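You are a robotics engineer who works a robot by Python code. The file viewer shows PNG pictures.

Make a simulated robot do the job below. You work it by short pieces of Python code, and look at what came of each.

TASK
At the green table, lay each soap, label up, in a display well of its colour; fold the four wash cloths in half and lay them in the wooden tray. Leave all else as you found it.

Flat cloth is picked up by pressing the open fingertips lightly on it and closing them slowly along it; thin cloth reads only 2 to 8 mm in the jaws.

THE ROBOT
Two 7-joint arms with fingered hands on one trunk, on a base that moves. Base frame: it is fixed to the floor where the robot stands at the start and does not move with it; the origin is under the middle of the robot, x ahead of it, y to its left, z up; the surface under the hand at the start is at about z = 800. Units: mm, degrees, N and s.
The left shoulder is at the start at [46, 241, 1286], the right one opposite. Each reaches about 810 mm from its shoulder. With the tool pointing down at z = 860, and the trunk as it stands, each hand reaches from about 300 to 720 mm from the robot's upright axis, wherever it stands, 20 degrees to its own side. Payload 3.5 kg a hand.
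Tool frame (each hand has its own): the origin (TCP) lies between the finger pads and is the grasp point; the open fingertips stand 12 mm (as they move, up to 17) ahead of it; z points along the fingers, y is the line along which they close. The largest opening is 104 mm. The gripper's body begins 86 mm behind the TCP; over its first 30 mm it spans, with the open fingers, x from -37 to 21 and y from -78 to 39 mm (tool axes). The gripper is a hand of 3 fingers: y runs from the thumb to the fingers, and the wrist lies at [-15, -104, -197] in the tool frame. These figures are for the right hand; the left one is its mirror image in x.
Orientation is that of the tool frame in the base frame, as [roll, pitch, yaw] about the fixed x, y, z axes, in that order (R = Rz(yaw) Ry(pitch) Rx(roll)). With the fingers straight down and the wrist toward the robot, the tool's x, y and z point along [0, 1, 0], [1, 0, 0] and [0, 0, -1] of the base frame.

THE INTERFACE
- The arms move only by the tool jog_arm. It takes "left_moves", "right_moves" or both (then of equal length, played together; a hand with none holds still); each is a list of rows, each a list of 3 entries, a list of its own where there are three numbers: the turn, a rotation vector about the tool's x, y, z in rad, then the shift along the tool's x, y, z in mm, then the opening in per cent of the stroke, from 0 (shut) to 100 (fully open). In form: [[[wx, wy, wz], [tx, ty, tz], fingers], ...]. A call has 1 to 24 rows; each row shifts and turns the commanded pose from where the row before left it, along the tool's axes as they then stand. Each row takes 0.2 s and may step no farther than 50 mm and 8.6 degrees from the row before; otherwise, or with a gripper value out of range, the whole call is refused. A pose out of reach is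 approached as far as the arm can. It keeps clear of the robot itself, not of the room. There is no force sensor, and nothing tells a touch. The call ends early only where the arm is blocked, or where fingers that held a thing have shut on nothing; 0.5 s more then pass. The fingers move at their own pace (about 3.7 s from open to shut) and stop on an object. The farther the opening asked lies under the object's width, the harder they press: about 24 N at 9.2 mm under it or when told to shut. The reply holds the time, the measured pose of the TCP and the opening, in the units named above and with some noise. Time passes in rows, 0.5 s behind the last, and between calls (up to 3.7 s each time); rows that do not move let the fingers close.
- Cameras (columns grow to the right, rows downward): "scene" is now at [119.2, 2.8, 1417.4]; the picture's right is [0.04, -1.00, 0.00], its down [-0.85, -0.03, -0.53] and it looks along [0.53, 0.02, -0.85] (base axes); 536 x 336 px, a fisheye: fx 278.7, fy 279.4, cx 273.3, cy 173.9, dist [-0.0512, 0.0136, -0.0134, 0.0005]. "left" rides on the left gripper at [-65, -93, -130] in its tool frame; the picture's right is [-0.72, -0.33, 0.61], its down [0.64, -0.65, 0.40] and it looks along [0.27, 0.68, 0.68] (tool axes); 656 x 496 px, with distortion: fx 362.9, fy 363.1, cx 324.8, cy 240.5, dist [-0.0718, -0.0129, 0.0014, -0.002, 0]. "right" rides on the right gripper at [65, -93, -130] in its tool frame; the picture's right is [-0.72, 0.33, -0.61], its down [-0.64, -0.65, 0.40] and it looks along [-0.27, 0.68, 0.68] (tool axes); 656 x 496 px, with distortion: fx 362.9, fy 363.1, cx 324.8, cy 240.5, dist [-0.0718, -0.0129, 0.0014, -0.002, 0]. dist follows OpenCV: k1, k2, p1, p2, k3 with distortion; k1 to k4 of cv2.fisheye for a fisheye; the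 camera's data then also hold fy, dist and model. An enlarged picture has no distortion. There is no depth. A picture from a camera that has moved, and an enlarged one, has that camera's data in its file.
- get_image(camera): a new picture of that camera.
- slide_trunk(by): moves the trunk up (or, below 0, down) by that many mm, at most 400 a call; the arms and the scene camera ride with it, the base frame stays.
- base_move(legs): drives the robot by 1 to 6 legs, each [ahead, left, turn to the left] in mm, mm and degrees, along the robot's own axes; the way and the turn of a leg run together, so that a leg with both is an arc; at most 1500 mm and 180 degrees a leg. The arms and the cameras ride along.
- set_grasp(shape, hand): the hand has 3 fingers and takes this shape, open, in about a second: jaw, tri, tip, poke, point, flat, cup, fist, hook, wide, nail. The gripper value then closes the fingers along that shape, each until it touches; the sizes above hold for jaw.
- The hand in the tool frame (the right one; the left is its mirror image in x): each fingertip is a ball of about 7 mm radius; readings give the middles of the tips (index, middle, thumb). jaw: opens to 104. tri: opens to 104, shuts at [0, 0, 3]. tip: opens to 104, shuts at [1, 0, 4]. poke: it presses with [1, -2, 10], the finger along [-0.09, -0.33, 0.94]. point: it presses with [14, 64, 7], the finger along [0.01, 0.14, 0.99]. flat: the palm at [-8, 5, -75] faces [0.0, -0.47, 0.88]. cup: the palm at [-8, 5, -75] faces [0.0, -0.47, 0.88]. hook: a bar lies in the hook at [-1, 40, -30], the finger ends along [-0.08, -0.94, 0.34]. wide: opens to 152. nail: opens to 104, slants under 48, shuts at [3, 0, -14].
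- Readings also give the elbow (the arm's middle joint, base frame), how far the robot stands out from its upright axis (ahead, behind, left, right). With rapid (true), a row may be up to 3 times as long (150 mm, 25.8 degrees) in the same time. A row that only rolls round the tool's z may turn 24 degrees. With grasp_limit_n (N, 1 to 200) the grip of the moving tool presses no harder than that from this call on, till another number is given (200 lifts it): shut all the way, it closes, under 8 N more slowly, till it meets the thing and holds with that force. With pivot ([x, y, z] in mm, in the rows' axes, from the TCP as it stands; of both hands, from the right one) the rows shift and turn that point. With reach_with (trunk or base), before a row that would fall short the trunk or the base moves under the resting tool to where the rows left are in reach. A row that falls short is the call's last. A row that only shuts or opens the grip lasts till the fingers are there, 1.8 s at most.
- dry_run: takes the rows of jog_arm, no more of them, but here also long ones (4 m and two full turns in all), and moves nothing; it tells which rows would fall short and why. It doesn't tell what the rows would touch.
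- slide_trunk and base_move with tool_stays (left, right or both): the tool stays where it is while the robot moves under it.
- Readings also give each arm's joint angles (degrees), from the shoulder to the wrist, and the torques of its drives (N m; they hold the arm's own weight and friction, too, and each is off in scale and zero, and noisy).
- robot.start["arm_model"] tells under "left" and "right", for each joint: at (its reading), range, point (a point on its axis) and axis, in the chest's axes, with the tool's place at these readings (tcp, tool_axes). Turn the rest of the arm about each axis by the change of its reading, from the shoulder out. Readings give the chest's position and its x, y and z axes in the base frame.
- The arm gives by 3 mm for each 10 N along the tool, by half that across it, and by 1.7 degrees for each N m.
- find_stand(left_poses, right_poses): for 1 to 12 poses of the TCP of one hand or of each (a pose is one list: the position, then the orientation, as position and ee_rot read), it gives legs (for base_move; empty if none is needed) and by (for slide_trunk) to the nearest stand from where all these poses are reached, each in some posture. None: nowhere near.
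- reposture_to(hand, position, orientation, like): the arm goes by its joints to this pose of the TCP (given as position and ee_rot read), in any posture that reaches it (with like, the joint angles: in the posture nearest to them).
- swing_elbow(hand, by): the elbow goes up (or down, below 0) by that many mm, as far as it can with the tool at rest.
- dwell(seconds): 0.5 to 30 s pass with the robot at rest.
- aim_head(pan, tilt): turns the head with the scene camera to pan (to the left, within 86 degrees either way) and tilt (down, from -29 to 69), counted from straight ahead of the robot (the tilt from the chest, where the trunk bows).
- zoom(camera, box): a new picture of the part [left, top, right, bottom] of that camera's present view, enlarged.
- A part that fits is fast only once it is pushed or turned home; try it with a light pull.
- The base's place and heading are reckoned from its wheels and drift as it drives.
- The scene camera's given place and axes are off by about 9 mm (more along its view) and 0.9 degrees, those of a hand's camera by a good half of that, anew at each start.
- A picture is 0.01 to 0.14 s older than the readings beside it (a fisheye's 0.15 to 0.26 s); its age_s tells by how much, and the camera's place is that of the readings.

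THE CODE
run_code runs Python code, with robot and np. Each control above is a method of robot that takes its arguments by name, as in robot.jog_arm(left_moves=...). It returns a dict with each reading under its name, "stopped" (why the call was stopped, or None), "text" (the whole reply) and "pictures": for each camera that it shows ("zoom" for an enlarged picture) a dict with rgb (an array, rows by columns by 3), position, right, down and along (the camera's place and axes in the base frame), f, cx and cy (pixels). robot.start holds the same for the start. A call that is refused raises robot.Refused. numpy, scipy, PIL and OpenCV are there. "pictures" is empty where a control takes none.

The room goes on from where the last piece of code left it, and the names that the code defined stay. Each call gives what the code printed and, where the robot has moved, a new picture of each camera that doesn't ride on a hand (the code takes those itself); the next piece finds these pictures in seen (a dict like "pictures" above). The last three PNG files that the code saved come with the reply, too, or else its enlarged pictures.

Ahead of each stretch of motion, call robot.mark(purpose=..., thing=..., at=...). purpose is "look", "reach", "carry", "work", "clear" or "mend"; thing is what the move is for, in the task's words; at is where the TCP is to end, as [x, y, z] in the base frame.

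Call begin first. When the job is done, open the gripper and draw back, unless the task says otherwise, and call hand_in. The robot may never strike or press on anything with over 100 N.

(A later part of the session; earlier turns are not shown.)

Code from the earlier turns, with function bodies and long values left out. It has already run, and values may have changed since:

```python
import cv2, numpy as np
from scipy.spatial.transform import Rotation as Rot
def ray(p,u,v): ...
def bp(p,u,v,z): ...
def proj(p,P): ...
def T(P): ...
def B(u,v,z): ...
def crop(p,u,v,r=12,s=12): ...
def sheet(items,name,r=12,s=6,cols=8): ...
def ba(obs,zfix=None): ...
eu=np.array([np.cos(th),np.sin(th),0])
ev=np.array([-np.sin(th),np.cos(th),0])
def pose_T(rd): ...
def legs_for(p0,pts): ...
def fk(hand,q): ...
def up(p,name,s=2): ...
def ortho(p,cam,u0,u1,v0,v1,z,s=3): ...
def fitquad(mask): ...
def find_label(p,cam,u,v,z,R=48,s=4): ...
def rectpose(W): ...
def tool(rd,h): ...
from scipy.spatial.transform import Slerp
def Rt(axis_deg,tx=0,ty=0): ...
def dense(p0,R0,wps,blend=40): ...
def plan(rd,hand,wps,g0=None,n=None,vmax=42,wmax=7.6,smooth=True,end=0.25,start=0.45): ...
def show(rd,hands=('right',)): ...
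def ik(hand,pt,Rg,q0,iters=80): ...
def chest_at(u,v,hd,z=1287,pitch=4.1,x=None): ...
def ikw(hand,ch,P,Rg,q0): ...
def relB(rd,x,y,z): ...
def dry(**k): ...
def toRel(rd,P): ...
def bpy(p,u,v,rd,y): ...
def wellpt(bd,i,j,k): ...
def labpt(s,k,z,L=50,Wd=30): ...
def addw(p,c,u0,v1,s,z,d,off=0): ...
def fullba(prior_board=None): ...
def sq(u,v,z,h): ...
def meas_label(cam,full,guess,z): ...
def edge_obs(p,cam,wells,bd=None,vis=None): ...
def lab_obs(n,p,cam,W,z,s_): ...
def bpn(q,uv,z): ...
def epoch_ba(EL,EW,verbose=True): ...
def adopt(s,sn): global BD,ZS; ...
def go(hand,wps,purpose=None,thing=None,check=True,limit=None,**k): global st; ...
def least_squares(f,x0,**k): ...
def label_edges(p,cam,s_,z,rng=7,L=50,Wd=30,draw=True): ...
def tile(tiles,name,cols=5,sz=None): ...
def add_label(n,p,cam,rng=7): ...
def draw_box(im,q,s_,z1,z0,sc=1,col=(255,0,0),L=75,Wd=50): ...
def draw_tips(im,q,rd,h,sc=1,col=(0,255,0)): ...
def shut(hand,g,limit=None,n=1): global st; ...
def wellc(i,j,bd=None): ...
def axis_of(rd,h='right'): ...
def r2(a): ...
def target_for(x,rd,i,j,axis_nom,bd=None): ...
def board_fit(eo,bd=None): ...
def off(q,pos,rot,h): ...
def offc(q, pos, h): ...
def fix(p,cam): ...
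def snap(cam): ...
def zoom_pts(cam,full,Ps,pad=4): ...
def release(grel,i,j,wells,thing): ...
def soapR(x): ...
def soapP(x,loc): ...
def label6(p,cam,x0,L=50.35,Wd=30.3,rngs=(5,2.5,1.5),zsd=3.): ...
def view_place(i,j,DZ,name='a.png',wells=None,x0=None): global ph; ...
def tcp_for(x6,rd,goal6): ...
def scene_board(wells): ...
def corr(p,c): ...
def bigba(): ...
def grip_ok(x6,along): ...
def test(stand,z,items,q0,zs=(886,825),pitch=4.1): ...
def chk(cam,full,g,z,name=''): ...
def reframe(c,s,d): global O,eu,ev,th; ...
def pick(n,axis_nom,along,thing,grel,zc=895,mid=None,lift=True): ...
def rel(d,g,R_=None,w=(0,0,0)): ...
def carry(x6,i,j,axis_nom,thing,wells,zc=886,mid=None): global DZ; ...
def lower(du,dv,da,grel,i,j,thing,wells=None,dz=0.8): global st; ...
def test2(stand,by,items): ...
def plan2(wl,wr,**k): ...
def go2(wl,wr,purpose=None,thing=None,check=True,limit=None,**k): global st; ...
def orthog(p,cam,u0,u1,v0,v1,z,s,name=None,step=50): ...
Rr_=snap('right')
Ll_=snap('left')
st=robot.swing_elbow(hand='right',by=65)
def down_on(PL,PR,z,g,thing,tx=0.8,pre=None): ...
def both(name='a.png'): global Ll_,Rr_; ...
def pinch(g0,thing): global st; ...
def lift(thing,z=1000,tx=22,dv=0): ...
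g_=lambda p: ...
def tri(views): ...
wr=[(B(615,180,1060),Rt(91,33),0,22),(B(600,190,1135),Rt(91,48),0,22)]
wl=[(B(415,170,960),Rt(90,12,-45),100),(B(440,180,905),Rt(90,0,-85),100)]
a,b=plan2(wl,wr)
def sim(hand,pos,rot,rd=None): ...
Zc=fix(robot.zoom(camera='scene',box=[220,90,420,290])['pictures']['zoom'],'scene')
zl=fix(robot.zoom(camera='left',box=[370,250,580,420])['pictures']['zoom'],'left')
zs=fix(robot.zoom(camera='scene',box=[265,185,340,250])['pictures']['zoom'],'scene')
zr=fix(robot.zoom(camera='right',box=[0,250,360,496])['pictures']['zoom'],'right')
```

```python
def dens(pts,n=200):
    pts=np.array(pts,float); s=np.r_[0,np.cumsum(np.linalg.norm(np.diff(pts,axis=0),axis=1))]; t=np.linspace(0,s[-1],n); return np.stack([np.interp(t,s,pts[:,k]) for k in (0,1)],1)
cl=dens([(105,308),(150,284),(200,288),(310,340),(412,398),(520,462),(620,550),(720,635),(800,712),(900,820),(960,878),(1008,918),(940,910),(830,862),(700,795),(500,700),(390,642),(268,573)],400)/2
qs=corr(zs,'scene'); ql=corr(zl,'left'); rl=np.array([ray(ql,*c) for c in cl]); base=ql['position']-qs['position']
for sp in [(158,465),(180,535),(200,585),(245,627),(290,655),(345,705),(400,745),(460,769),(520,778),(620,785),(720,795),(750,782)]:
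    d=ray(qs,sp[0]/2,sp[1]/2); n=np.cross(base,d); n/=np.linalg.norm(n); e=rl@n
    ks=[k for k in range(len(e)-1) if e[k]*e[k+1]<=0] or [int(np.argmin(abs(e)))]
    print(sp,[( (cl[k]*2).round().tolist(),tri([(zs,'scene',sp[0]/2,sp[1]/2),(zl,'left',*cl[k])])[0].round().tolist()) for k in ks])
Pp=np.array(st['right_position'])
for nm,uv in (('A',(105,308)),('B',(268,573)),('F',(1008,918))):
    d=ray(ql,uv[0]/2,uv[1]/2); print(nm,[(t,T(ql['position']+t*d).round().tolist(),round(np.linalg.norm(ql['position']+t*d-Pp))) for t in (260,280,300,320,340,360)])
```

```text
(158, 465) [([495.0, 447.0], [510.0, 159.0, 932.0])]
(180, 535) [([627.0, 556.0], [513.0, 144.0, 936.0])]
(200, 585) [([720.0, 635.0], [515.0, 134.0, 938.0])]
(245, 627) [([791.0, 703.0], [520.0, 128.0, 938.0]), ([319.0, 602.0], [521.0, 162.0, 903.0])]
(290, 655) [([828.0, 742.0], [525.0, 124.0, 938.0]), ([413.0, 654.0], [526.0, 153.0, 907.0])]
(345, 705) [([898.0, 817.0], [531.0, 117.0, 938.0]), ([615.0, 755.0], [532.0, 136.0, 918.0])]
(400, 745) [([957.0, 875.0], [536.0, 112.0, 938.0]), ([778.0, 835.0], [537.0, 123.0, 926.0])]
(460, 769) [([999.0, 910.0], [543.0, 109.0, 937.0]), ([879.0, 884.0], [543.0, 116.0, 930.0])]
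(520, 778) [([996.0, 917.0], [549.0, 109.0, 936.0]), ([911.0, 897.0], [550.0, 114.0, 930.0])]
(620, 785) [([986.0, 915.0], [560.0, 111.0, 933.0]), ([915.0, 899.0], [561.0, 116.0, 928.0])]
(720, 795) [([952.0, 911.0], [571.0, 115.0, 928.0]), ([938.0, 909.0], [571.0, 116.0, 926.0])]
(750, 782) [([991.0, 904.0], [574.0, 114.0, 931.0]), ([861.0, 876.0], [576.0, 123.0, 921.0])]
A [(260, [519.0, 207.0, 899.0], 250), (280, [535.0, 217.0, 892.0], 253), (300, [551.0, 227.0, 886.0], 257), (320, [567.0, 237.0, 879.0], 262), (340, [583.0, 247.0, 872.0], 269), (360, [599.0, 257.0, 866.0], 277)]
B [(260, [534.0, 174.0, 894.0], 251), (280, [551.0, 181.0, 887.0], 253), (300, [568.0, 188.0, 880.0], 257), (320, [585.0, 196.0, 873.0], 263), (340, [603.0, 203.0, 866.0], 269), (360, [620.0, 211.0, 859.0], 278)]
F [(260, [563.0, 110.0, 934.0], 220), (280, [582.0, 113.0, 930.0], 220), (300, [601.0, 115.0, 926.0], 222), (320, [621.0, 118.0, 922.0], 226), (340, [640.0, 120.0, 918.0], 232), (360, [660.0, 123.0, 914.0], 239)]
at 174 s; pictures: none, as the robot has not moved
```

```python
def Rh_(zdir,dip=0):   # left hand, fingers horizontal along zdir (table frame), tool x down
    return Rt(zdir+90,0,-(90-dip))
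Pg=np.array([543,136]); dz_=np.array([np.cos(np.radians(74)),np.sin(np.radians(74))])
wl=[(B(455,90,940),Rh_(36,3),100),(B(*(Pg-78*dz_),956),Rh_(74,0),100),(B(*Pg,956),Rh_(74,0),100,25)]
rows,pos,rot=plan(st,'left',wl); print(len(rows),robot.dry_run(left_moves=rows)['text']); print(sim('left',pos,rot))
```

```text
15 left hand would fall short: row 9, 10, 11 (row 9: the arm would meet the robot's body; short by 17.0 mm and 7.0 degrees; another posture of the arm reaches the last pose; with reach_with the robot looks for a place from which the rows are in reach)
left fingertips at the last pose, as now bent (base frame): [[748.0, -492.0, 962.0], [748.0, -491.0, 945.0], [835.0, -571.0, 956.0]]
(array([[   0.,  105., -185.,  877.,  248.,   54.,  909.],
       [   0.,  108., -212.,  862.,  262.,   16.,  916.],
       [   0.,  151., -253.,  824.,  283.,  -26.,  922.],
       [   0.,  204., -289.,  800.,  309.,  -63.,  928.],
       [   0.,  261., -323.,  790.,  338.,  -95.,  933.],
       [   0.,  320., -358.,  796.,  370., -120.,  936.],
       [   0.,  383., -394.,  821.,  408., -141.,  938.],
       [   0.,  397., -408.,  832.,  451., -155.,  940.],
       [   0.,  409., -408.,  837.,  495., -163.,  942.],
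       [   0.,  411., -385.,  830.,  539., -163.,  942.],
       [   0.,  411., -352.,  822.,  570., -155.,  941.],
       [   0.,  411., -325.,  818.,  579., -138.,  941.],
       [   0.,  409., -290.,  817.,  585., -111.,  941.],
       [   0.,  408., -267.,  819.,  588.,  -91.,  941.],
       [   0.,  408., -258.,  820.,  589.,  -82.,  941.]]), array([ 18.56, -20.61, -49.11, 102.73, -87.66, -69.48, 146.16]))
at 174 s; pictures: scene
```

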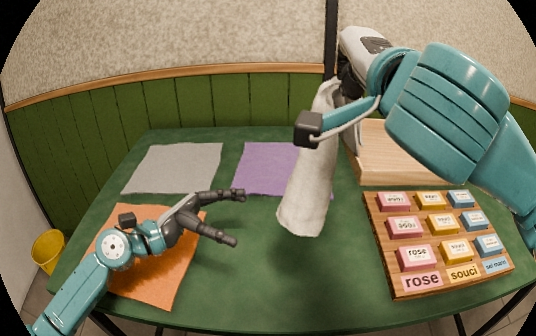

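```python
wr=[(B(590,265,1135),Rt(61,48),0,14)]
dz_=np.array([np.cos(np.radians(44)),np.sin(np.radians(44))]); Pg=np.array([514,247.])
wl=[(B(425,165,940),Rh_(22,2),100),(B(*(Pg-100*dz_),956),Rh_(44,0),100)]
a,b=plan2(wl,wr,wmax=5); print(len(a[0]),robot.dry_run(left_moves=a[0],right_moves=b[0])['text']); print(sim('left',a[1],a[2]))
rows,pos,rot=plan(st,'left',wl+[(B(*Pg,956),Rh_(44,0),100,25)]); print(robot.dry_run(left_moves=rows)['text'])
if go2(wl,wr,'mend','white wash cloth (turn its fold to the left hand)',wmax=5):
    show(st,('left','right'))
```

```text
11 every row is in reach
left fingertips at the last pose, as now bent (base frame): [[701.0, -396.0, 962.0], [702.0, -395.0, 945.0], [737.0, -507.0, 956.0]]
right fingertips at the last pose, as now bent (base frame): [[895.0, -430.0, 1141.0], [901.0, -441.0, 1139.0], [887.0, -439.0, 1131.0]]
(array([[   0.,  113., -179.,  874.,  243.,   67.,  909.],
       [   0.,   98., -186.,  882.,  247.,   49.,  915.],
       [   0.,  103., -200.,  871.,  254.,   30.,  921.],
       [   0.,  130., -219.,  844.,  264.,   13.,  927.],
       [   0.,  160., -233.,  824.,  276.,   -1.,  931.],
       [   0.,  193., -244.,  809.,  291.,  -13.,  934.],
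       [   0.,  228., -252.,  798.,  309.,  -22.,  937.],
       [   0.,  266., -259.,  793.,  329.,  -29.,  939.],
       [   0.,  305., -266.,  792.,  351.,  -33.,  940.],
       [   0.,  330., -270.,  795.,  366.,  -34.,  941.],
       [   0.,  340., -272.,  796.,  373.,  -34.,  941.]]), array([ 13.95,  -9.9 , -14.41, 124.51,  -7.43, -37.05,  86.46]))
every row is in reach
left fingertips at the last pose, as now bent (base frame): [[796.0, -364.0, 962.0], [797.0, -363.0, 945.0], [832.0, -476.0, 956.0]]
11 rows; errL [-0.26 -0.26  0.3 ] errR [-0.27 -0.46  0.6 ]
left T [441.94 177.18 956.3 ] axis 134.3 z [0.947, 0.321, -0.001] w 103.7 q [16.2, -2.6, -19.1, 124.7, -14.9, -38.8, 100.0] elbow [ 303.88 -261.55  792.  ] tips [[-6.0, 58.0, 3.3], [10.7, 59.5, 4.2], [0.0, -59.1, 2.1]]
right T [ 589.95  264.46 1135.6 ] axis 60.8 z [0.605, 0.436, -0.667] w 4.5 q [103.4, 5.4, -71.3, 87.8, -3.4, -112.7, 72.1] elbow [ 757.41    9.17 1100.  ] tips [[0.7, 10.6, 3.9], [-11.2, 8.7, 3.8], [-1.9, -4.4, 0.6]]
t 176.5 stopped None base [ 526.94 -404.78   91.02] chest [ 522.73 -318.3  1096.  ] pitch 13.4
at 177 s; pictures: scene
```

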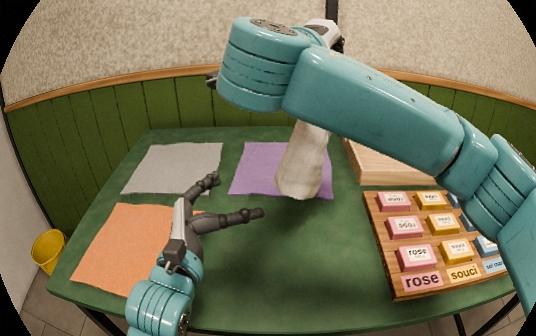

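```python
both('c.png'); Sf=snap('scene')
zl=zoom_pts('left',Ll_,[B(u,v,z) for u in (470,580) for v in (205,330) for z in (870,970)],pad=5); zs=zoom_pts('scene',Sf,[B(u,v,z) for u in (470,580) for v in (205,330) for z in (890,970)],pad=5)
up(zl,'a.png'); up(zs,'b.png')
```

```text
at 178 s; pictures: c.png, a.png, b.png
```

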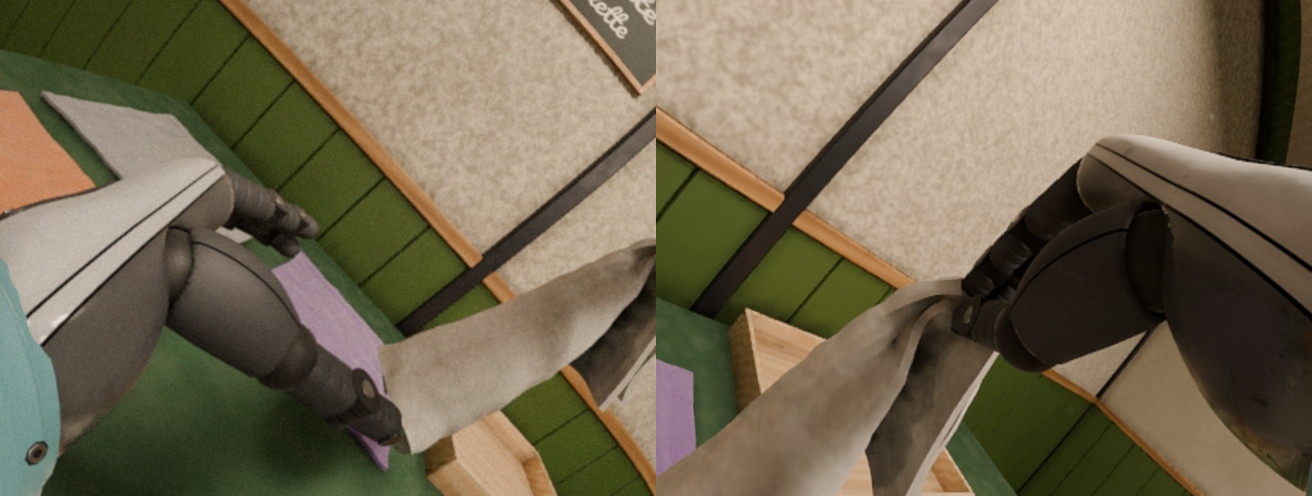

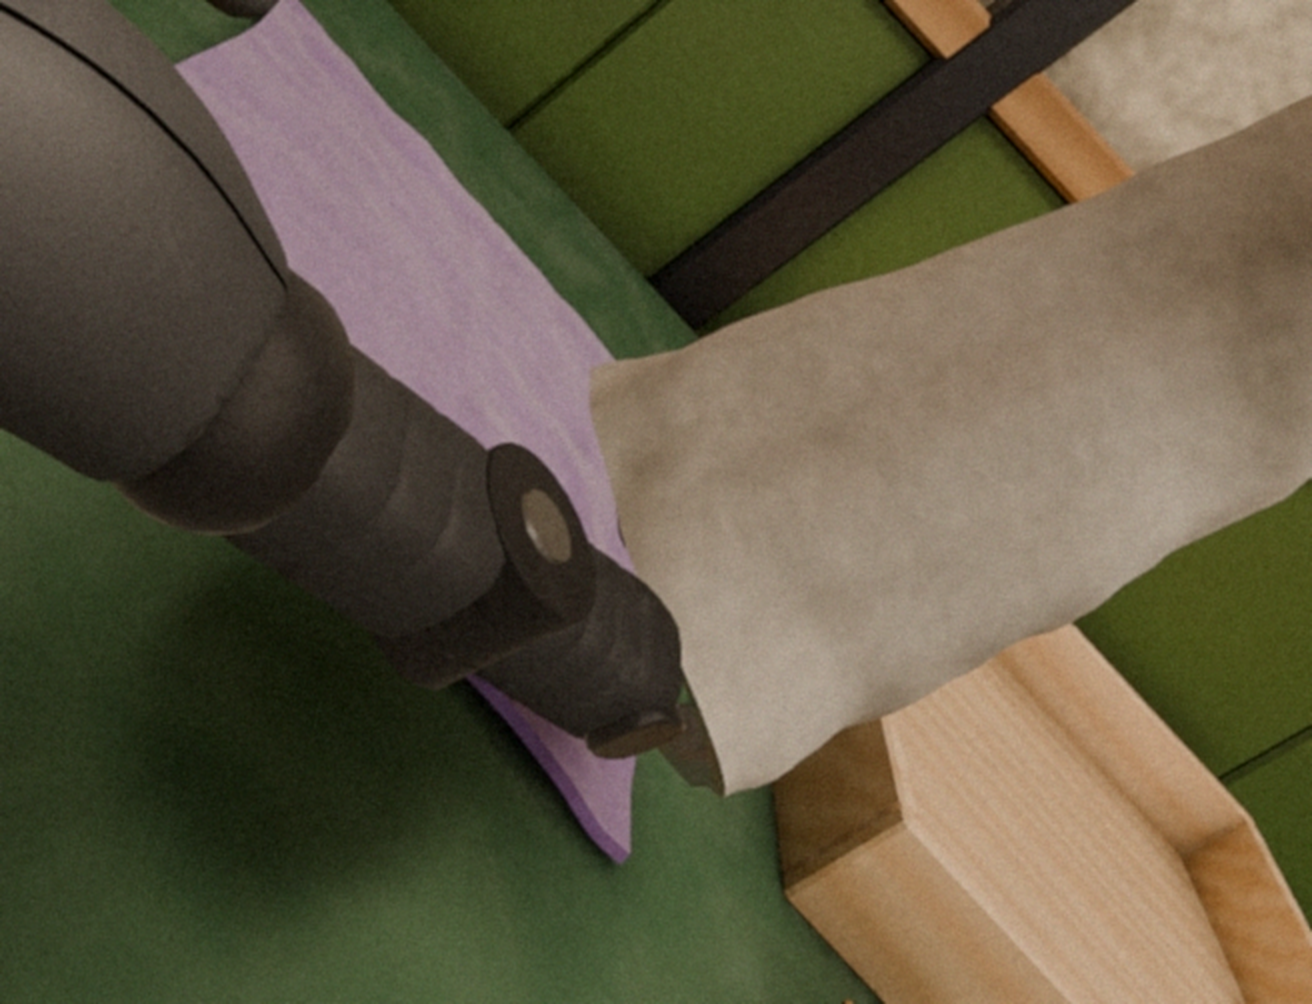

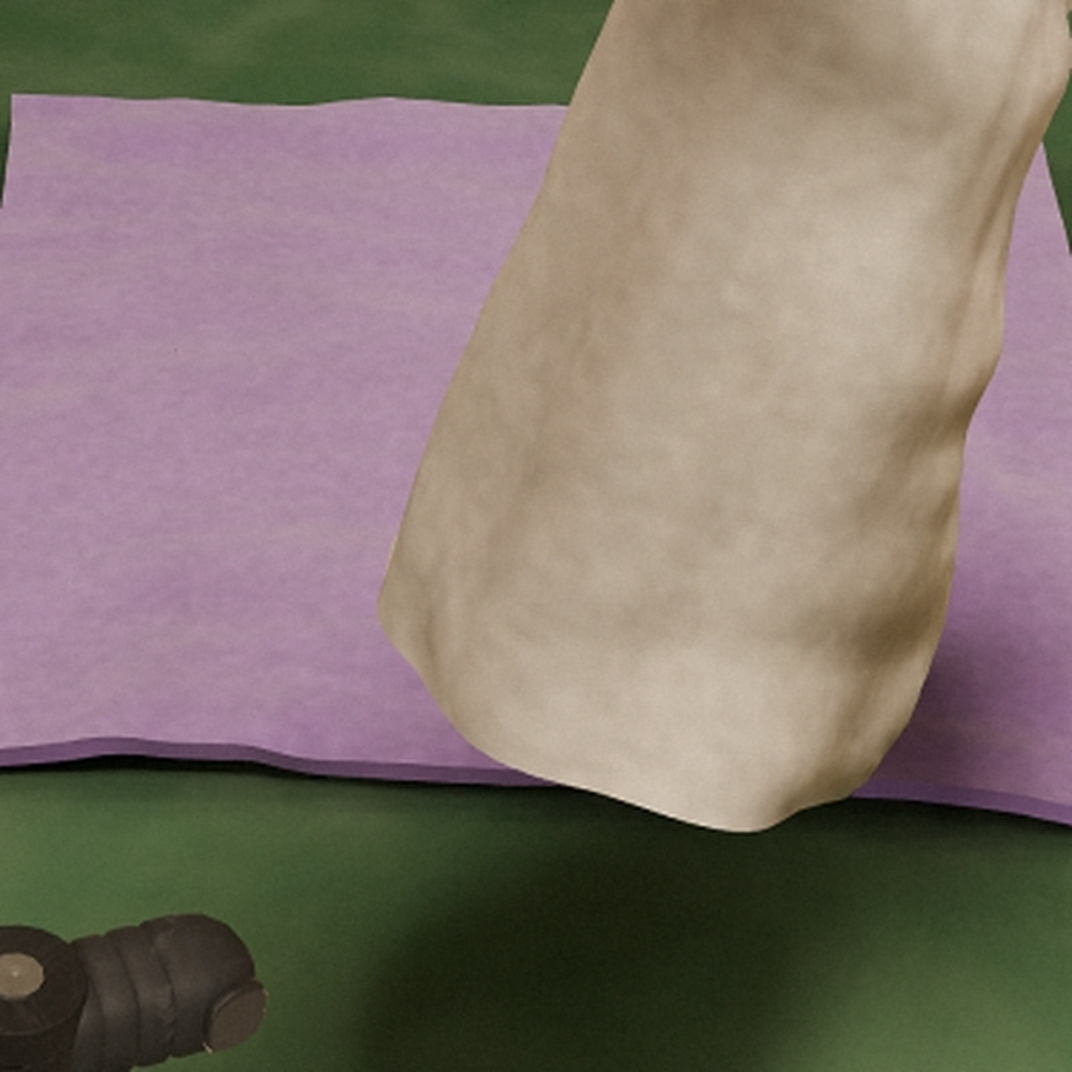

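```python
def curve(zs,zl,sps,cl,cam2='left'):
    cl=dens(cl,400)/2; qs=corr(zs,'scene'); ql=corr(zl,cam2); rl=np.array([ray(ql,*c) for c in cl]); base=ql['position']-qs['position']
    for sp in sps:
        d=ray(qs,sp[0]/2,sp[1]/2); n=np.cross(base,d); n/=np.linalg.norm(n); e=rl@n
        ks=[k for k in range(len(e)-1) if e[k]*e[k+1]<=0] or [int(np.argmin(abs(e)))]
        print(sp,[((cl[k]*2).round().tolist(),tri([(zs,'scene',sp[0]/2,sp[1]/2),(zl,cam2,*cl[k])])[0].round().tolist()) for k in ks])
curve(zs,zl,[(378,605),(385,635),(415,670),(450,725),(500,762),(600,792),(680,820),(745,832),(800,812),(855,795),(910,720)],[(592,370),(590,410),(618,520),(635,570),(675,620),(685,670),(705,730),(726,795),(690,785),(660,750)])
```

```text
(378, 605) [([590.0, 406.0], [504.0, 244.0, 930.0])]
(385, 635) [([596.0, 432.0], [505.0, 236.0, 931.0])]
(415, 670) [([607.0, 475.0], [510.0, 229.0, 930.0])]
(450, 725) [([624.0, 539.0], [515.0, 217.0, 930.0])]
(500, 762) [([662.0, 604.0], [522.0, 207.0, 932.0])]
(600, 792) [([690.0, 684.0], [536.0, 209.0, 925.0])]
(680, 820) [([712.0, 750.0], [547.0, 209.0, 920.0])]
(745, 832) [([725.0, 793.0], [557.0, 213.0, 914.0]), ([682.0, 776.0], [558.0, 225.0, 904.0])]
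(800, 812) [([726.0, 795.0], [566.0, 226.0, 907.0]), ([684.0, 778.0], [568.0, 238.0, 896.0])]
(855, 795) [([696.0, 787.0], [577.0, 248.0, 891.0]), ([690.0, 785.0], [577.0, 251.0, 890.0])]
(910, 720) [([711.0, 748.0], [588.0, 273.0, 886.0])]
at 178 s; pictures: none, as the robot has not moved
```

```python
zd=66; dz_=np.array([np.cos(np.radians(zd)),np.sin(np.radians(zd))]); Pg=np.array([534,235.])
wl=[(B(*(Pg-66*dz_),957),Rh_(zd-4,0),100),(B(*Pg,957),Rh_(zd,0),100,22)]
rows,pos,rot=plan(st,'left',wl); print(robot.dry_run(left_moves=rows)['text']); print(sim('left',pos,rot))
if go('left',wl,'mend','white wash cloth (left hand takes the fold)'): show(st,('left','right')); both()
Sf=snap('scene'); zs=zoom_pts('scene',Sf,[B(u,v,z) for u in (460,610) for v in (180,330) for z in (890,990)],pad=5); up(zs,'b.png')
```

```text
every row is in reach
left fingertips at the last pose, as now bent (base frame): [[789.0, -393.0, 963.0], [790.0, -392.0, 946.0], [864.0, -483.0, 957.0]]
(array([[   0.,  338., -273.,  795.,  398.,  -42.,  942.],
       [   0.,  397., -293.,  811.,  442.,  -49.,  942.],
       [   0.,  400., -283.,  813.,  489.,  -50.,  942.],
       [   0.,  403., -265.,  816.,  518.,  -43.,  942.],
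       [   0.,  404., -245.,  820.,  533.,  -29.,  942.],
       [   0.,  404., -222.,  826.,  544.,   -9.,  942.],
       [   0.,  403., -206.,  831.,  548.,    6.,  942.],
       [   0.,  403., -200.,  834.,  549.,   13.,  942.]]), array([ 29.92, -20.97, -34.06,  93.37, -73.86, -52.97, 143.09]))
8 rows; err [ 0.69  0.17 -0.3 ] 0.34
left T [534.55 235.46 956.7 ] axis 155.7 z [0.765, 0.644, -0.003] w 103.7 q [51.1, -1.2, -59.9, 93.3, -52.0, -80.3, 158.0] elbow [ 309.09 -108.22  862.  ] tips [[-6.0, 58.0, 3.3], [10.7, 59.5, 4.2], [0.0, -59.1, 2.1]]
right T [ 590.13  264.55 1135.6 ] axis 60.9 z [0.604, 0.437, -0.667] w 4.5 q [103.3, 5.4, -71.3, 87.9, -3.4, -112.6, 72.1] elbow [ 757.84    8.27 1100.  ] tips [[0.7, 10.6, 3.9], [-11.2, 8.7, 3.8], [-1.9, -4.4, 0.6]]
t 183.5 stopped None base [ 526.94 -404.78   91.02] chest [ 522.86 -318.57 1096.5 ] pitch 13.4
at 184 s; pictures: scene, a.png, b.png
```

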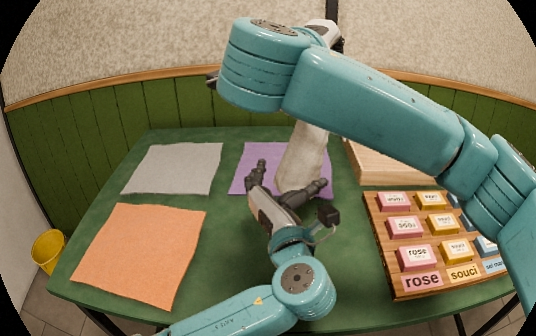

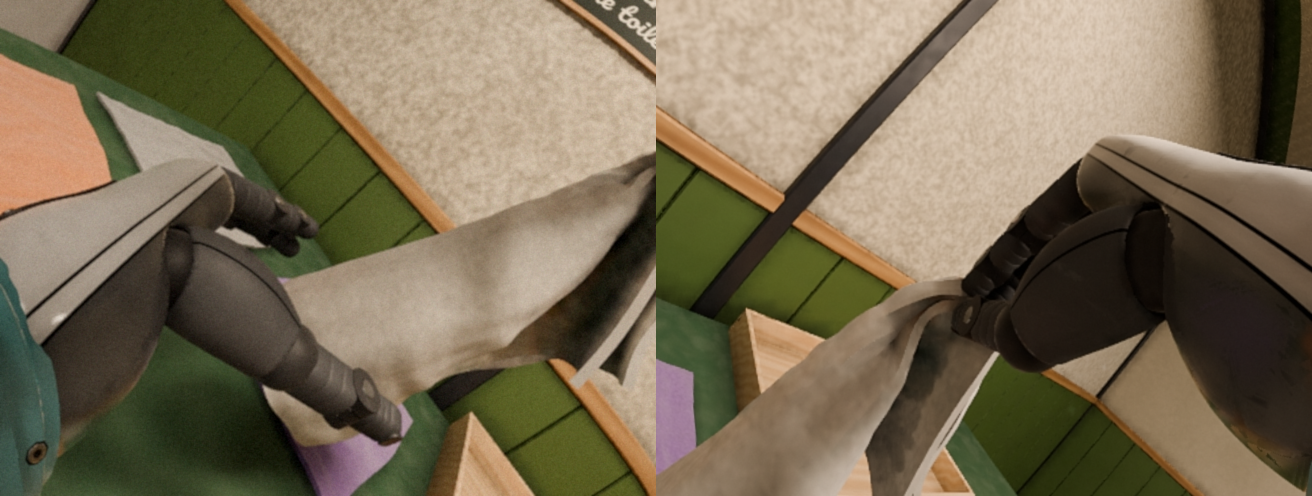

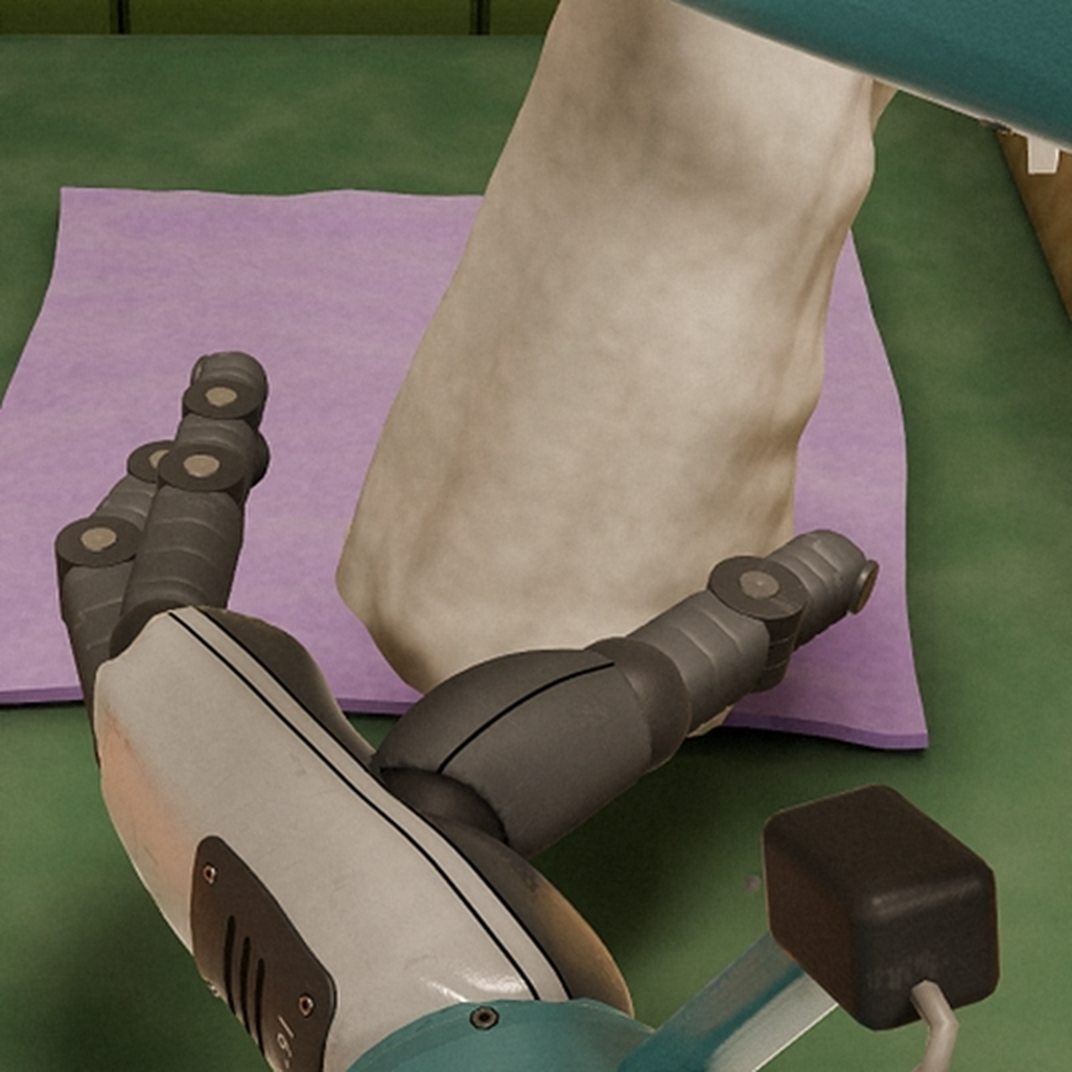

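```python
st=robot.jog_arm(left_moves=[[[0,0,0],[0,-2,8],92],[[0,0,0],[0,-2,6],84]]+[[[0,0,0],[0,0,0],0]]*2,grasp_limit_n=12)
show(st,('left',))
if st['left_width']>12: st=robot.jog_arm(left_moves=[[[0,0,0],[0,0,0],0]]); show(st,('left',))
both(); Sf=snap('scene'); zs=zoom_pts('scene',Sf,[B(u,v,z) for u in (460,610) for v in (180,330) for z in (890,990)],pad=5); up(zs,'b.png')
```

```text
left T [543.54 246.09 956.4 ] axis 155.6 z [0.766, 0.643, -0.003] w 0.0 q [54.9, -1.8, -62.5, 89.3, -49.5, -81.4, 161.0] elbow [312.49 -94.5  875.  ] tips [[-7.4, 4.0, 4.7], [11.1, 2.4, 4.8], [-0.3, -13.0, 4.8]]
t 188.7 stopped None base [ 526.94 -404.78   91.02] chest [ 522.86 -318.35 1096.2 ] pitch 13.4
at 189 s; pictures: scene, a.png, b.png
```

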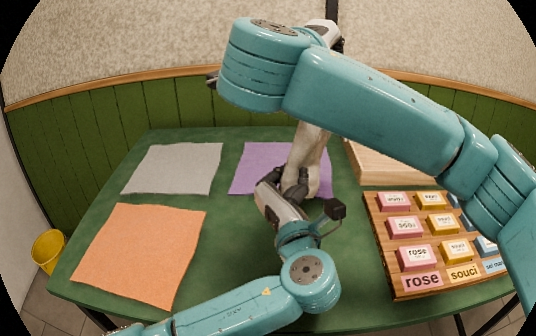

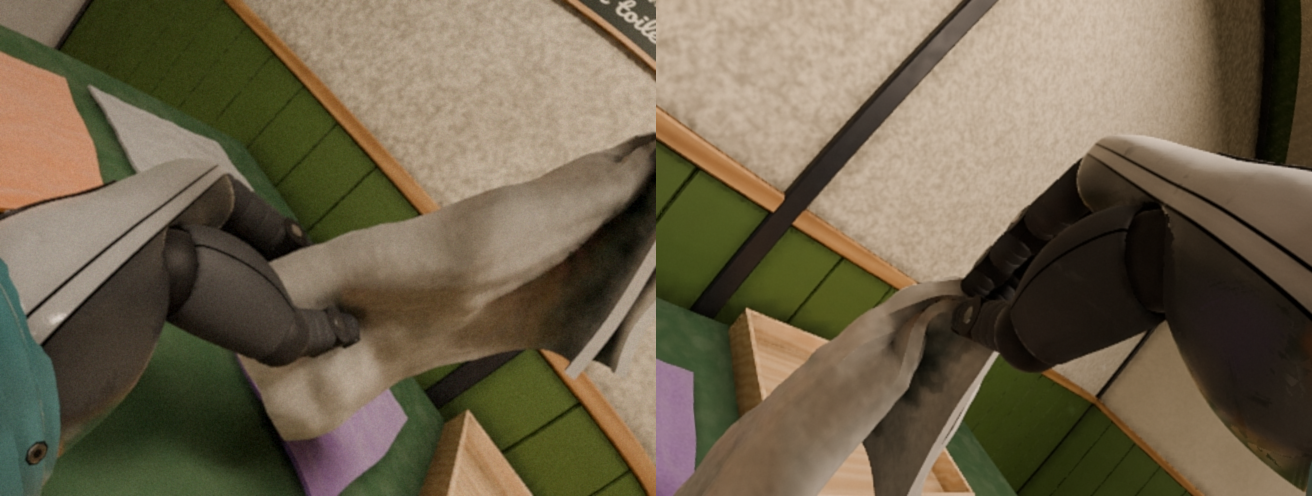

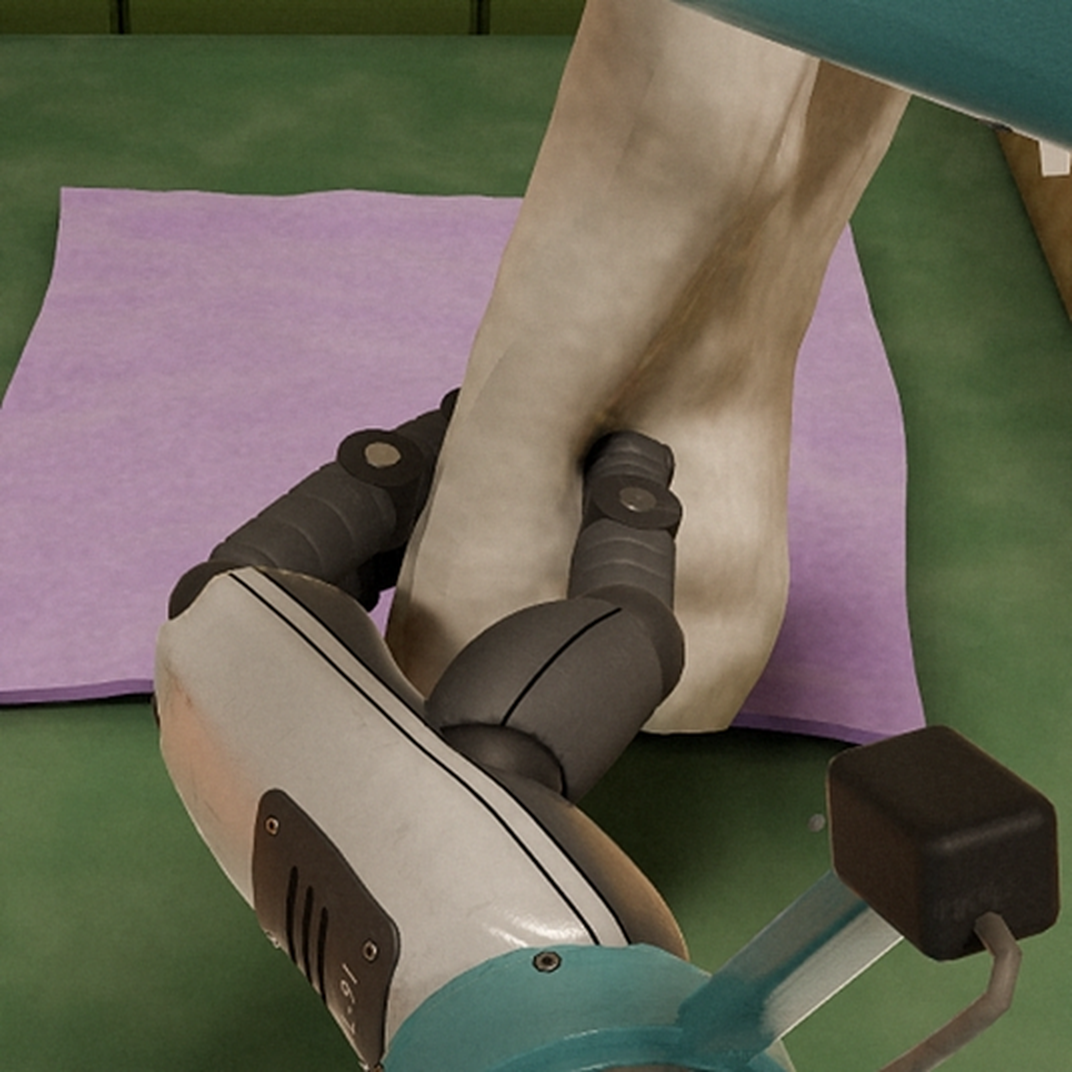

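```python
pl,Rl=tool(st,'left'); pr,Rr=tool(st,'right')
pl1,pr1=B(433,235,992),B(628,235,1012); wl=[];wr=[]
d0=pr-pl; d1=pr1-pl1; sl=Slerp([0,1],Rot.from_matrix([Rl,Rt(90,25)])); sr=Slerp([0,1],Rot.from_matrix([Rr,Rt(90,25)]))
for t in (.25,.5,.75,1):
    d=(1-t)*d0+t*d1; d=d/np.linalg.norm(d)*((1-t)*np.linalg.norm(d0)+t*np.linalg.norm(d1)); c=(1-t)*(pl+pr)/2+t*(pl1+pr1)/2
    wl.append((c-d/2,sl(t).as_matrix(),0,15)); wr.append((c+d/2,sr(t).as_matrix(),0,15))
a,b=plan2(wl,wr); print(len(a[0]),robot.dry_run(left_moves=a[0],right_moves=b[0])['text']); print(sim('left',a[1],a[2])); print(np.linalg.norm(a[1]-b[1],axis=1).round())
print(np.linalg.norm(np.array([p+R_@[-65,-93,-130] for p,R_ in zip(a[1],a[2])])-np.array([p+R_@[65,-93,-130] for p,R_ in zip(b[1],b[2])]),axis=1).round())
```

```text
15 every row is in reach
left fingertips at the last pose, as now bent (base frame): [[742.0, -394.0, 990.0], [724.0, -388.0, 988.0], [729.0, -406.0, 984.0]]
right fingertips at the last pose, as now bent (base frame): [[913.0, -470.0, 1013.0], [923.0, -477.0, 1012.0], [909.0, -486.0, 1009.0]]
(array([[   0.,  302.,  -93.,  875.,  547.,   23.,  945.],
       [   0.,  285.,  -90.,  877.,  530.,   21.,  951.],
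       [   0.,  265.,  -87.,  881.,  511.,   20.,  961.],
       [   0.,  246.,  -82.,  888.,  492.,   20.,  972.],
       [   0.,  228.,  -78.,  897.,  475.,   21.,  985.],
       [   0.,  212.,  -72.,  909.,  459.,   23., 1000.],
       [   0.,  197.,  -66.,  923.,  445.,   26., 1016.],
       [   0.,  186.,  -61.,  938.,  434.,   29., 1033.],
       [   0.,  177.,  -55.,  955.,  425.,   33., 1050.],
       [   0.,  170.,  -49.,  971.,  419.,   37., 1068.],
       [   0.,  167.,  -44.,  988.,  415.,   42., 1085.],
       [   0.,  165.,  -38., 1004.,  414.,   47., 1100.],
       [   0.,  166.,  -33., 1019.,  415.,   53., 1115.],
       [   0.,  168.,  -30., 1028.,  417.,   56., 1123.],
       [   0.,  169.,  -29., 1032.,  418.,   57., 1127.]]), array([ 88.84,  25.73, -65.77, 108.22,  23.06, -88.98,  65.81]))
[185. 185. 184. 185. 186. 187. 188. 189. 191. 192. 194. 195. 196. 196. 196.]
[180. 165. 148. 133. 118. 104.  92.  82.  74.  68.  66.  66.  67.  68.  68.]
at 190 s; pictures: scene
```

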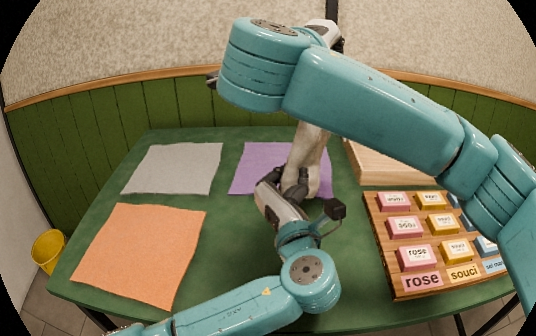

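```python
go2(wl,wr,'work','white wash cloth (hang it folded between the hands)',check=False); show(st,('left','right')); both()
Sf=snap('scene'); zs=zoom_pts('scene',Sf,[B(u,v,z) for u in (370,690) for v in (200,270) for z in (850,1040)],pad=5); up(zs,'b.png')
```

```text
STOPPED stopped in row 14 (right hand): the held thing left the tool; the commanded pose is now the measured one
left T [435.69 234.63 989.6 ] axis 93.5 z [0.242, 0.377, -0.894] w 0.0 q [86.7, 26.1, -65.0, 109.5, 20.6, -88.1, 70.0] elbow [ 167.22  -32.08 1023.  ] tips [[-7.4, 4.0, 4.7], [12.8, 1.5, 4.0], [-0.1, -12.9, 4.6]]
right T [ 628.92  235.24 1018.4 ] axis 88.5 z [0.206, 0.38, -0.902] w 0.0 q [87.0, 27.9, -58.6, 111.0, 22.4, -94.6, 61.6] elbow [ 877.23  -20.98 1028.  ] tips [[7.3, 4.1, 4.2], [-10.6, 3.7, 4.3], [-1.6, 0.5, 0.6]]
t 193.1 stopped stopped in row 14 (right hand): the held thing left the tool; the commanded pose is now the measured one base [ 526.94 -404.78   91.02] chest [ 522.68 -318.66 1096.9 ] pitch 13.4
at 194 s; pictures: scene, a.png, b.png
```

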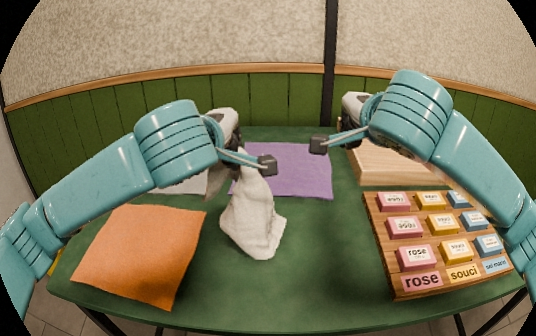

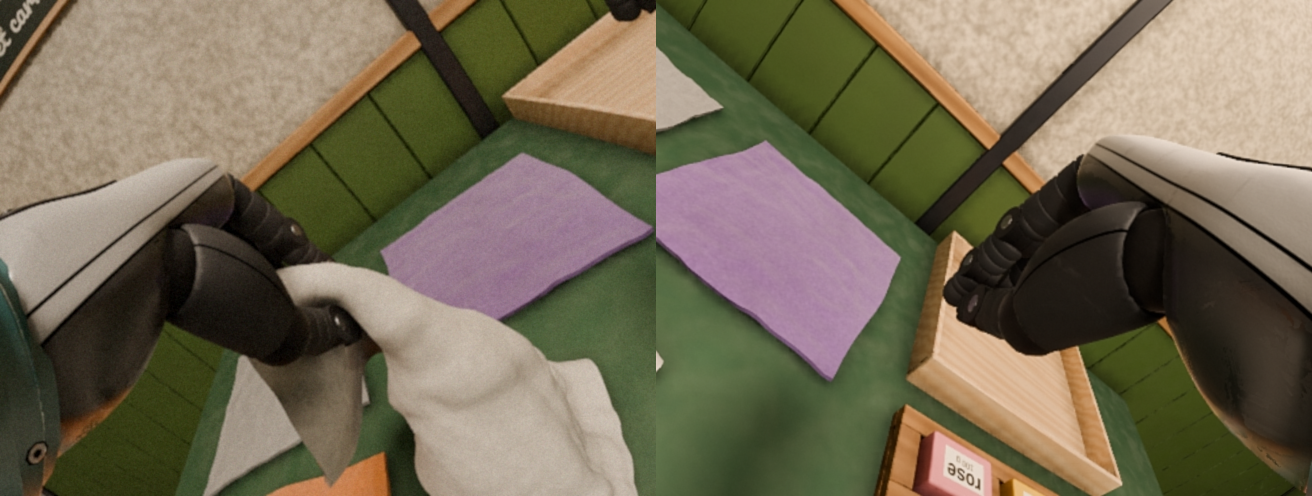

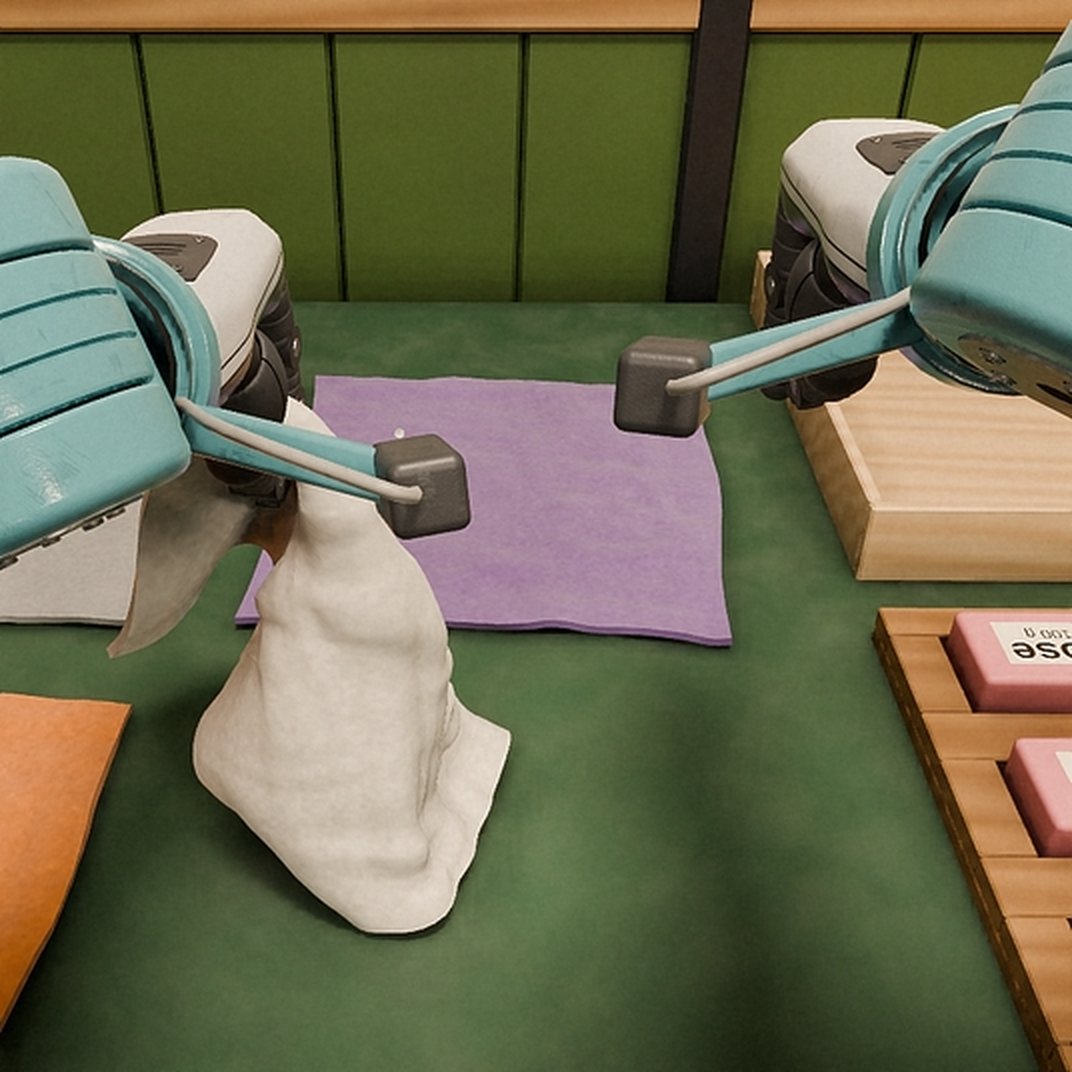

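```python
def Rup(zdir,dip=0):  # fingers horizontal along zdir, tool x up
    return Rt(zdir-90,0,90-dip)
print(np.round([[Rup(114)[:,k]@e for e in (eu,ev,[0,0,1])] for k in range(3)],2))
for zd,dip in ((114,0),(105,15),(100,20)):
    sl=Slerp([0,1],Rot.from_matrix([tool(st,'left')[1],Rup(zd,dip)]))
    wl=[(B(465,235,1060),sl(.35).as_matrix(),0,18),(B(520,255,1135),sl(1).as_matrix(),0,18)]
    wr=[(B(680,190,990),Rt(90,10,40),100),(B(620,140,935),Rup(135,5),100)]
    a,b=plan2(wl,wr); print(len(a[0]),robot.dry_run(left_moves=a[0],right_moves=b[0])['text']); print(sim('left',a[1],a[2])[0][::3],sim('left',a[1],a[2])[1])
print(sim('right',b[1],b[2]))
```

```text
[[-0.    0.    1.  ]
 [ 0.91  0.41  0.  ]
 [-0.41  0.91 -0.  ]]
16 every row is in reach
left fingertips at the last pose, as now bent (base frame): [[824.0, -412.0, 1128.0], [821.0, -412.0, 1147.0], [807.0, -411.0, 1134.0]]
right fingertips at the last pose, as now bent (base frame): [[861.0, -558.0, 942.0], [866.0, -558.0, 922.0], [858.0, -564.0, 932.0]]
[[   0.  170.  -29. 1030.  422.   51. 1124.]
 [   0.  192.  -16. 1070.  455.   38. 1148.]
 [   0.  209.  -10. 1104.  482.   30. 1157.]
 [   0.  222.  -10. 1134.  498.   27. 1158.]
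 [   0.  228.  -13. 1158.  505.   28. 1154.]
 [   0.  230.  -16. 1172.  505.   33. 1150.]] [119.38  14.13 -96.74 102.66  12.76 -72.78   6.22]
16 every row is in reach
left fingertips at the last pose, as now bent (base frame): [[824.0, -414.0, 1127.0], [822.0, -409.0, 1145.0], [808.0, -410.0, 1133.0]]
right fingertips at the last pose, as now bent (base frame): [[861.0, -558.0, 942.0], [866.0, -558.0, 922.0], [858.0, -564.0, 932.0]]
[[   0.  169.  -30. 1029.  419.   52. 1124.]
 [   0.  180.  -20. 1066.  439.   42. 1153.]
 [   0.  188.  -16. 1099.  453.   37. 1171.]
 [   0.  193.  -17. 1127.  461.   37. 1185.]
 [   0.  196.  -20. 1152.  466.   42. 1196.]
 [   0.  199.  -22. 1166.  468.   48. 1200.]] [117.64  20.25 -86.42 101.41  31.96 -60.44  -4.35]
16 every row is in reach
left fingertips at the last pose, as now bent (base frame): [[824.0, -415.0, 1127.0], [823.0, -408.0, 1145.0], [809.0, -409.0, 1133.0]]
right fingertips at the last pose, as now bent (base frame): [[861.0, -558.0, 942.0], [866.0, -558.0, 922.0], [858.0, -564.0, 932.0]]
[[   0.  168.  -31. 1029.  418.   52. 1124.]
 [   0.  174.  -22. 1064.  432.   43. 1153.]
 [   0.  178.  -20. 1096.  440.   40. 1174.]
 [   0.  180.  -20. 1124.  445.   44. 1192.]
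 [   0.  184.  -23. 1150.  447.   52. 1208.]
 [   0.  187.  -26. 1165.  449.   60. 1216.]] [117.27  22.55 -83.62  99.59  41.76 -54.63 -11.51]
(array([[   0.,  889.,  -28., 1023.,  654.,   55., 1152.],
       [   0.,  909.,  -41., 1015.,  684.,   53., 1152.],
       [   0.,  932.,  -58., 1005.,  718.,   52., 1149.],
       [   0.,  951.,  -77.,  997.,  750.,   53., 1143.],
       [   0.,  966.,  -95.,  989.,  778.,   55., 1133.],
       [   0.,  978., -111.,  982.,  804.,   59., 1121.],
       [   0.,  985., -127.,  973.,  819.,   57., 1104.],
       [   0.,  990., -145.,  959.,  818.,   40., 1082.],
       [   0.,  989., -161.,  942.,  812.,   22., 1060.],
       [   0.,  980., -175.,  918.,  801.,    4., 1038.],
       [   0.,  962., -191.,  888.,  785.,  -14., 1016.],
       [   0.,  933., -208.,  857.,  766.,  -31.,  994.],
       [   0.,  896., -230.,  828.,  741.,  -47.,  973.],
       [   0.,  850., -256.,  805.,  714.,  -61.,  954.],
       [   0.,  819., -274.,  795.,  694.,  -70.,  942.],
       [   0.,  806., -281.,  793.,  686.,  -73.,  937.]]), array([ 10.65,  10.41, -22.96, 134.06, -22.52, -46.42, 112.96]))
at 194 s; pictures: scene
```

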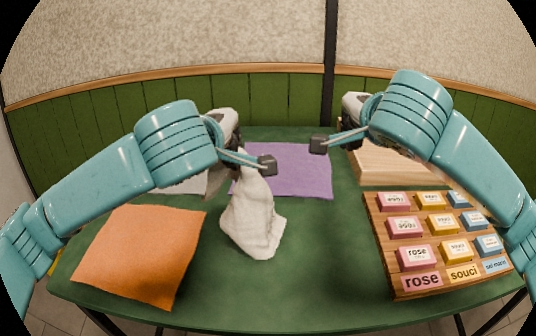

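```python
sl=Slerp([0,1],Rot.from_matrix([tool(st,'left')[1],Rup(114,5)]))
wl=[(B(465,235,1065),sl(.35).as_matrix(),0,17),(B(520,262,1140),sl(1).as_matrix(),0,17)]
wr=[(B(670,200,990),Rt(90,10,40),100),(B(630,160,940),Rup(138,5),100)]
go2(wl,wr,'mend','white wash cloth (hang it from the left hand)',wmax=7); show(st,('left','right'))
```

```text
17 rows; errL [ 0.64 -0.33 -0.3 ] errR [ 0.76 -0.09 -0.5 ]
left T [ 520.72  261.98 1139.7 ] axis 23.8 z [0.031, 0.996, -0.085] w 0.0 q [118.7, 14.2, -92.5, 99.8, 18.6, -70.6, 2.9] elbow [ 230.55  -16.13 1170.  ] tips [[-7.4, 4.1, 3.1], [12.8, 1.5, 4.0], [-1.6, -10.8, 2.9]]
right T [630.73 160.25 939.5 ] axis 48.0 z [-0.379, 0.921, -0.091] w 104.0 q [14.1, 12.0, -18.4, 131.3, -11.3, -44.6, 107.2] elbow [ 816.45 -261.96  796.  ] tips [[6.5, 59.1, 3.3], [-11.2, 59.8, 4.7], [0.0, -58.9, 1.8]]
t 197.9 stopped None base [ 526.94 -404.78   91.02] chest [ 522.95 -318.53 1096.8 ] pitch 13.4
at 198 s; pictures: scene
```

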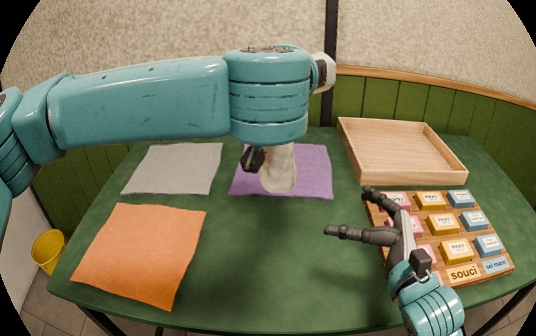

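```python
both('c.png'); Sf=snap('scene')
zs=zoom_pts('scene',Sf,[B(u,v,z) for u in (420,600) for v in (200,370) for z in (860,1100)],pad=5); zr=zoom_pts('right',Rr_,[B(u,v,z) for u in (440,580) for v in (210,370) for z in (870,1020)],pad=5)
up(zs,'a.png'); up(zr,'b.png')
```

```text
at 199 s; pictures: c.png, a.png, b.png
```

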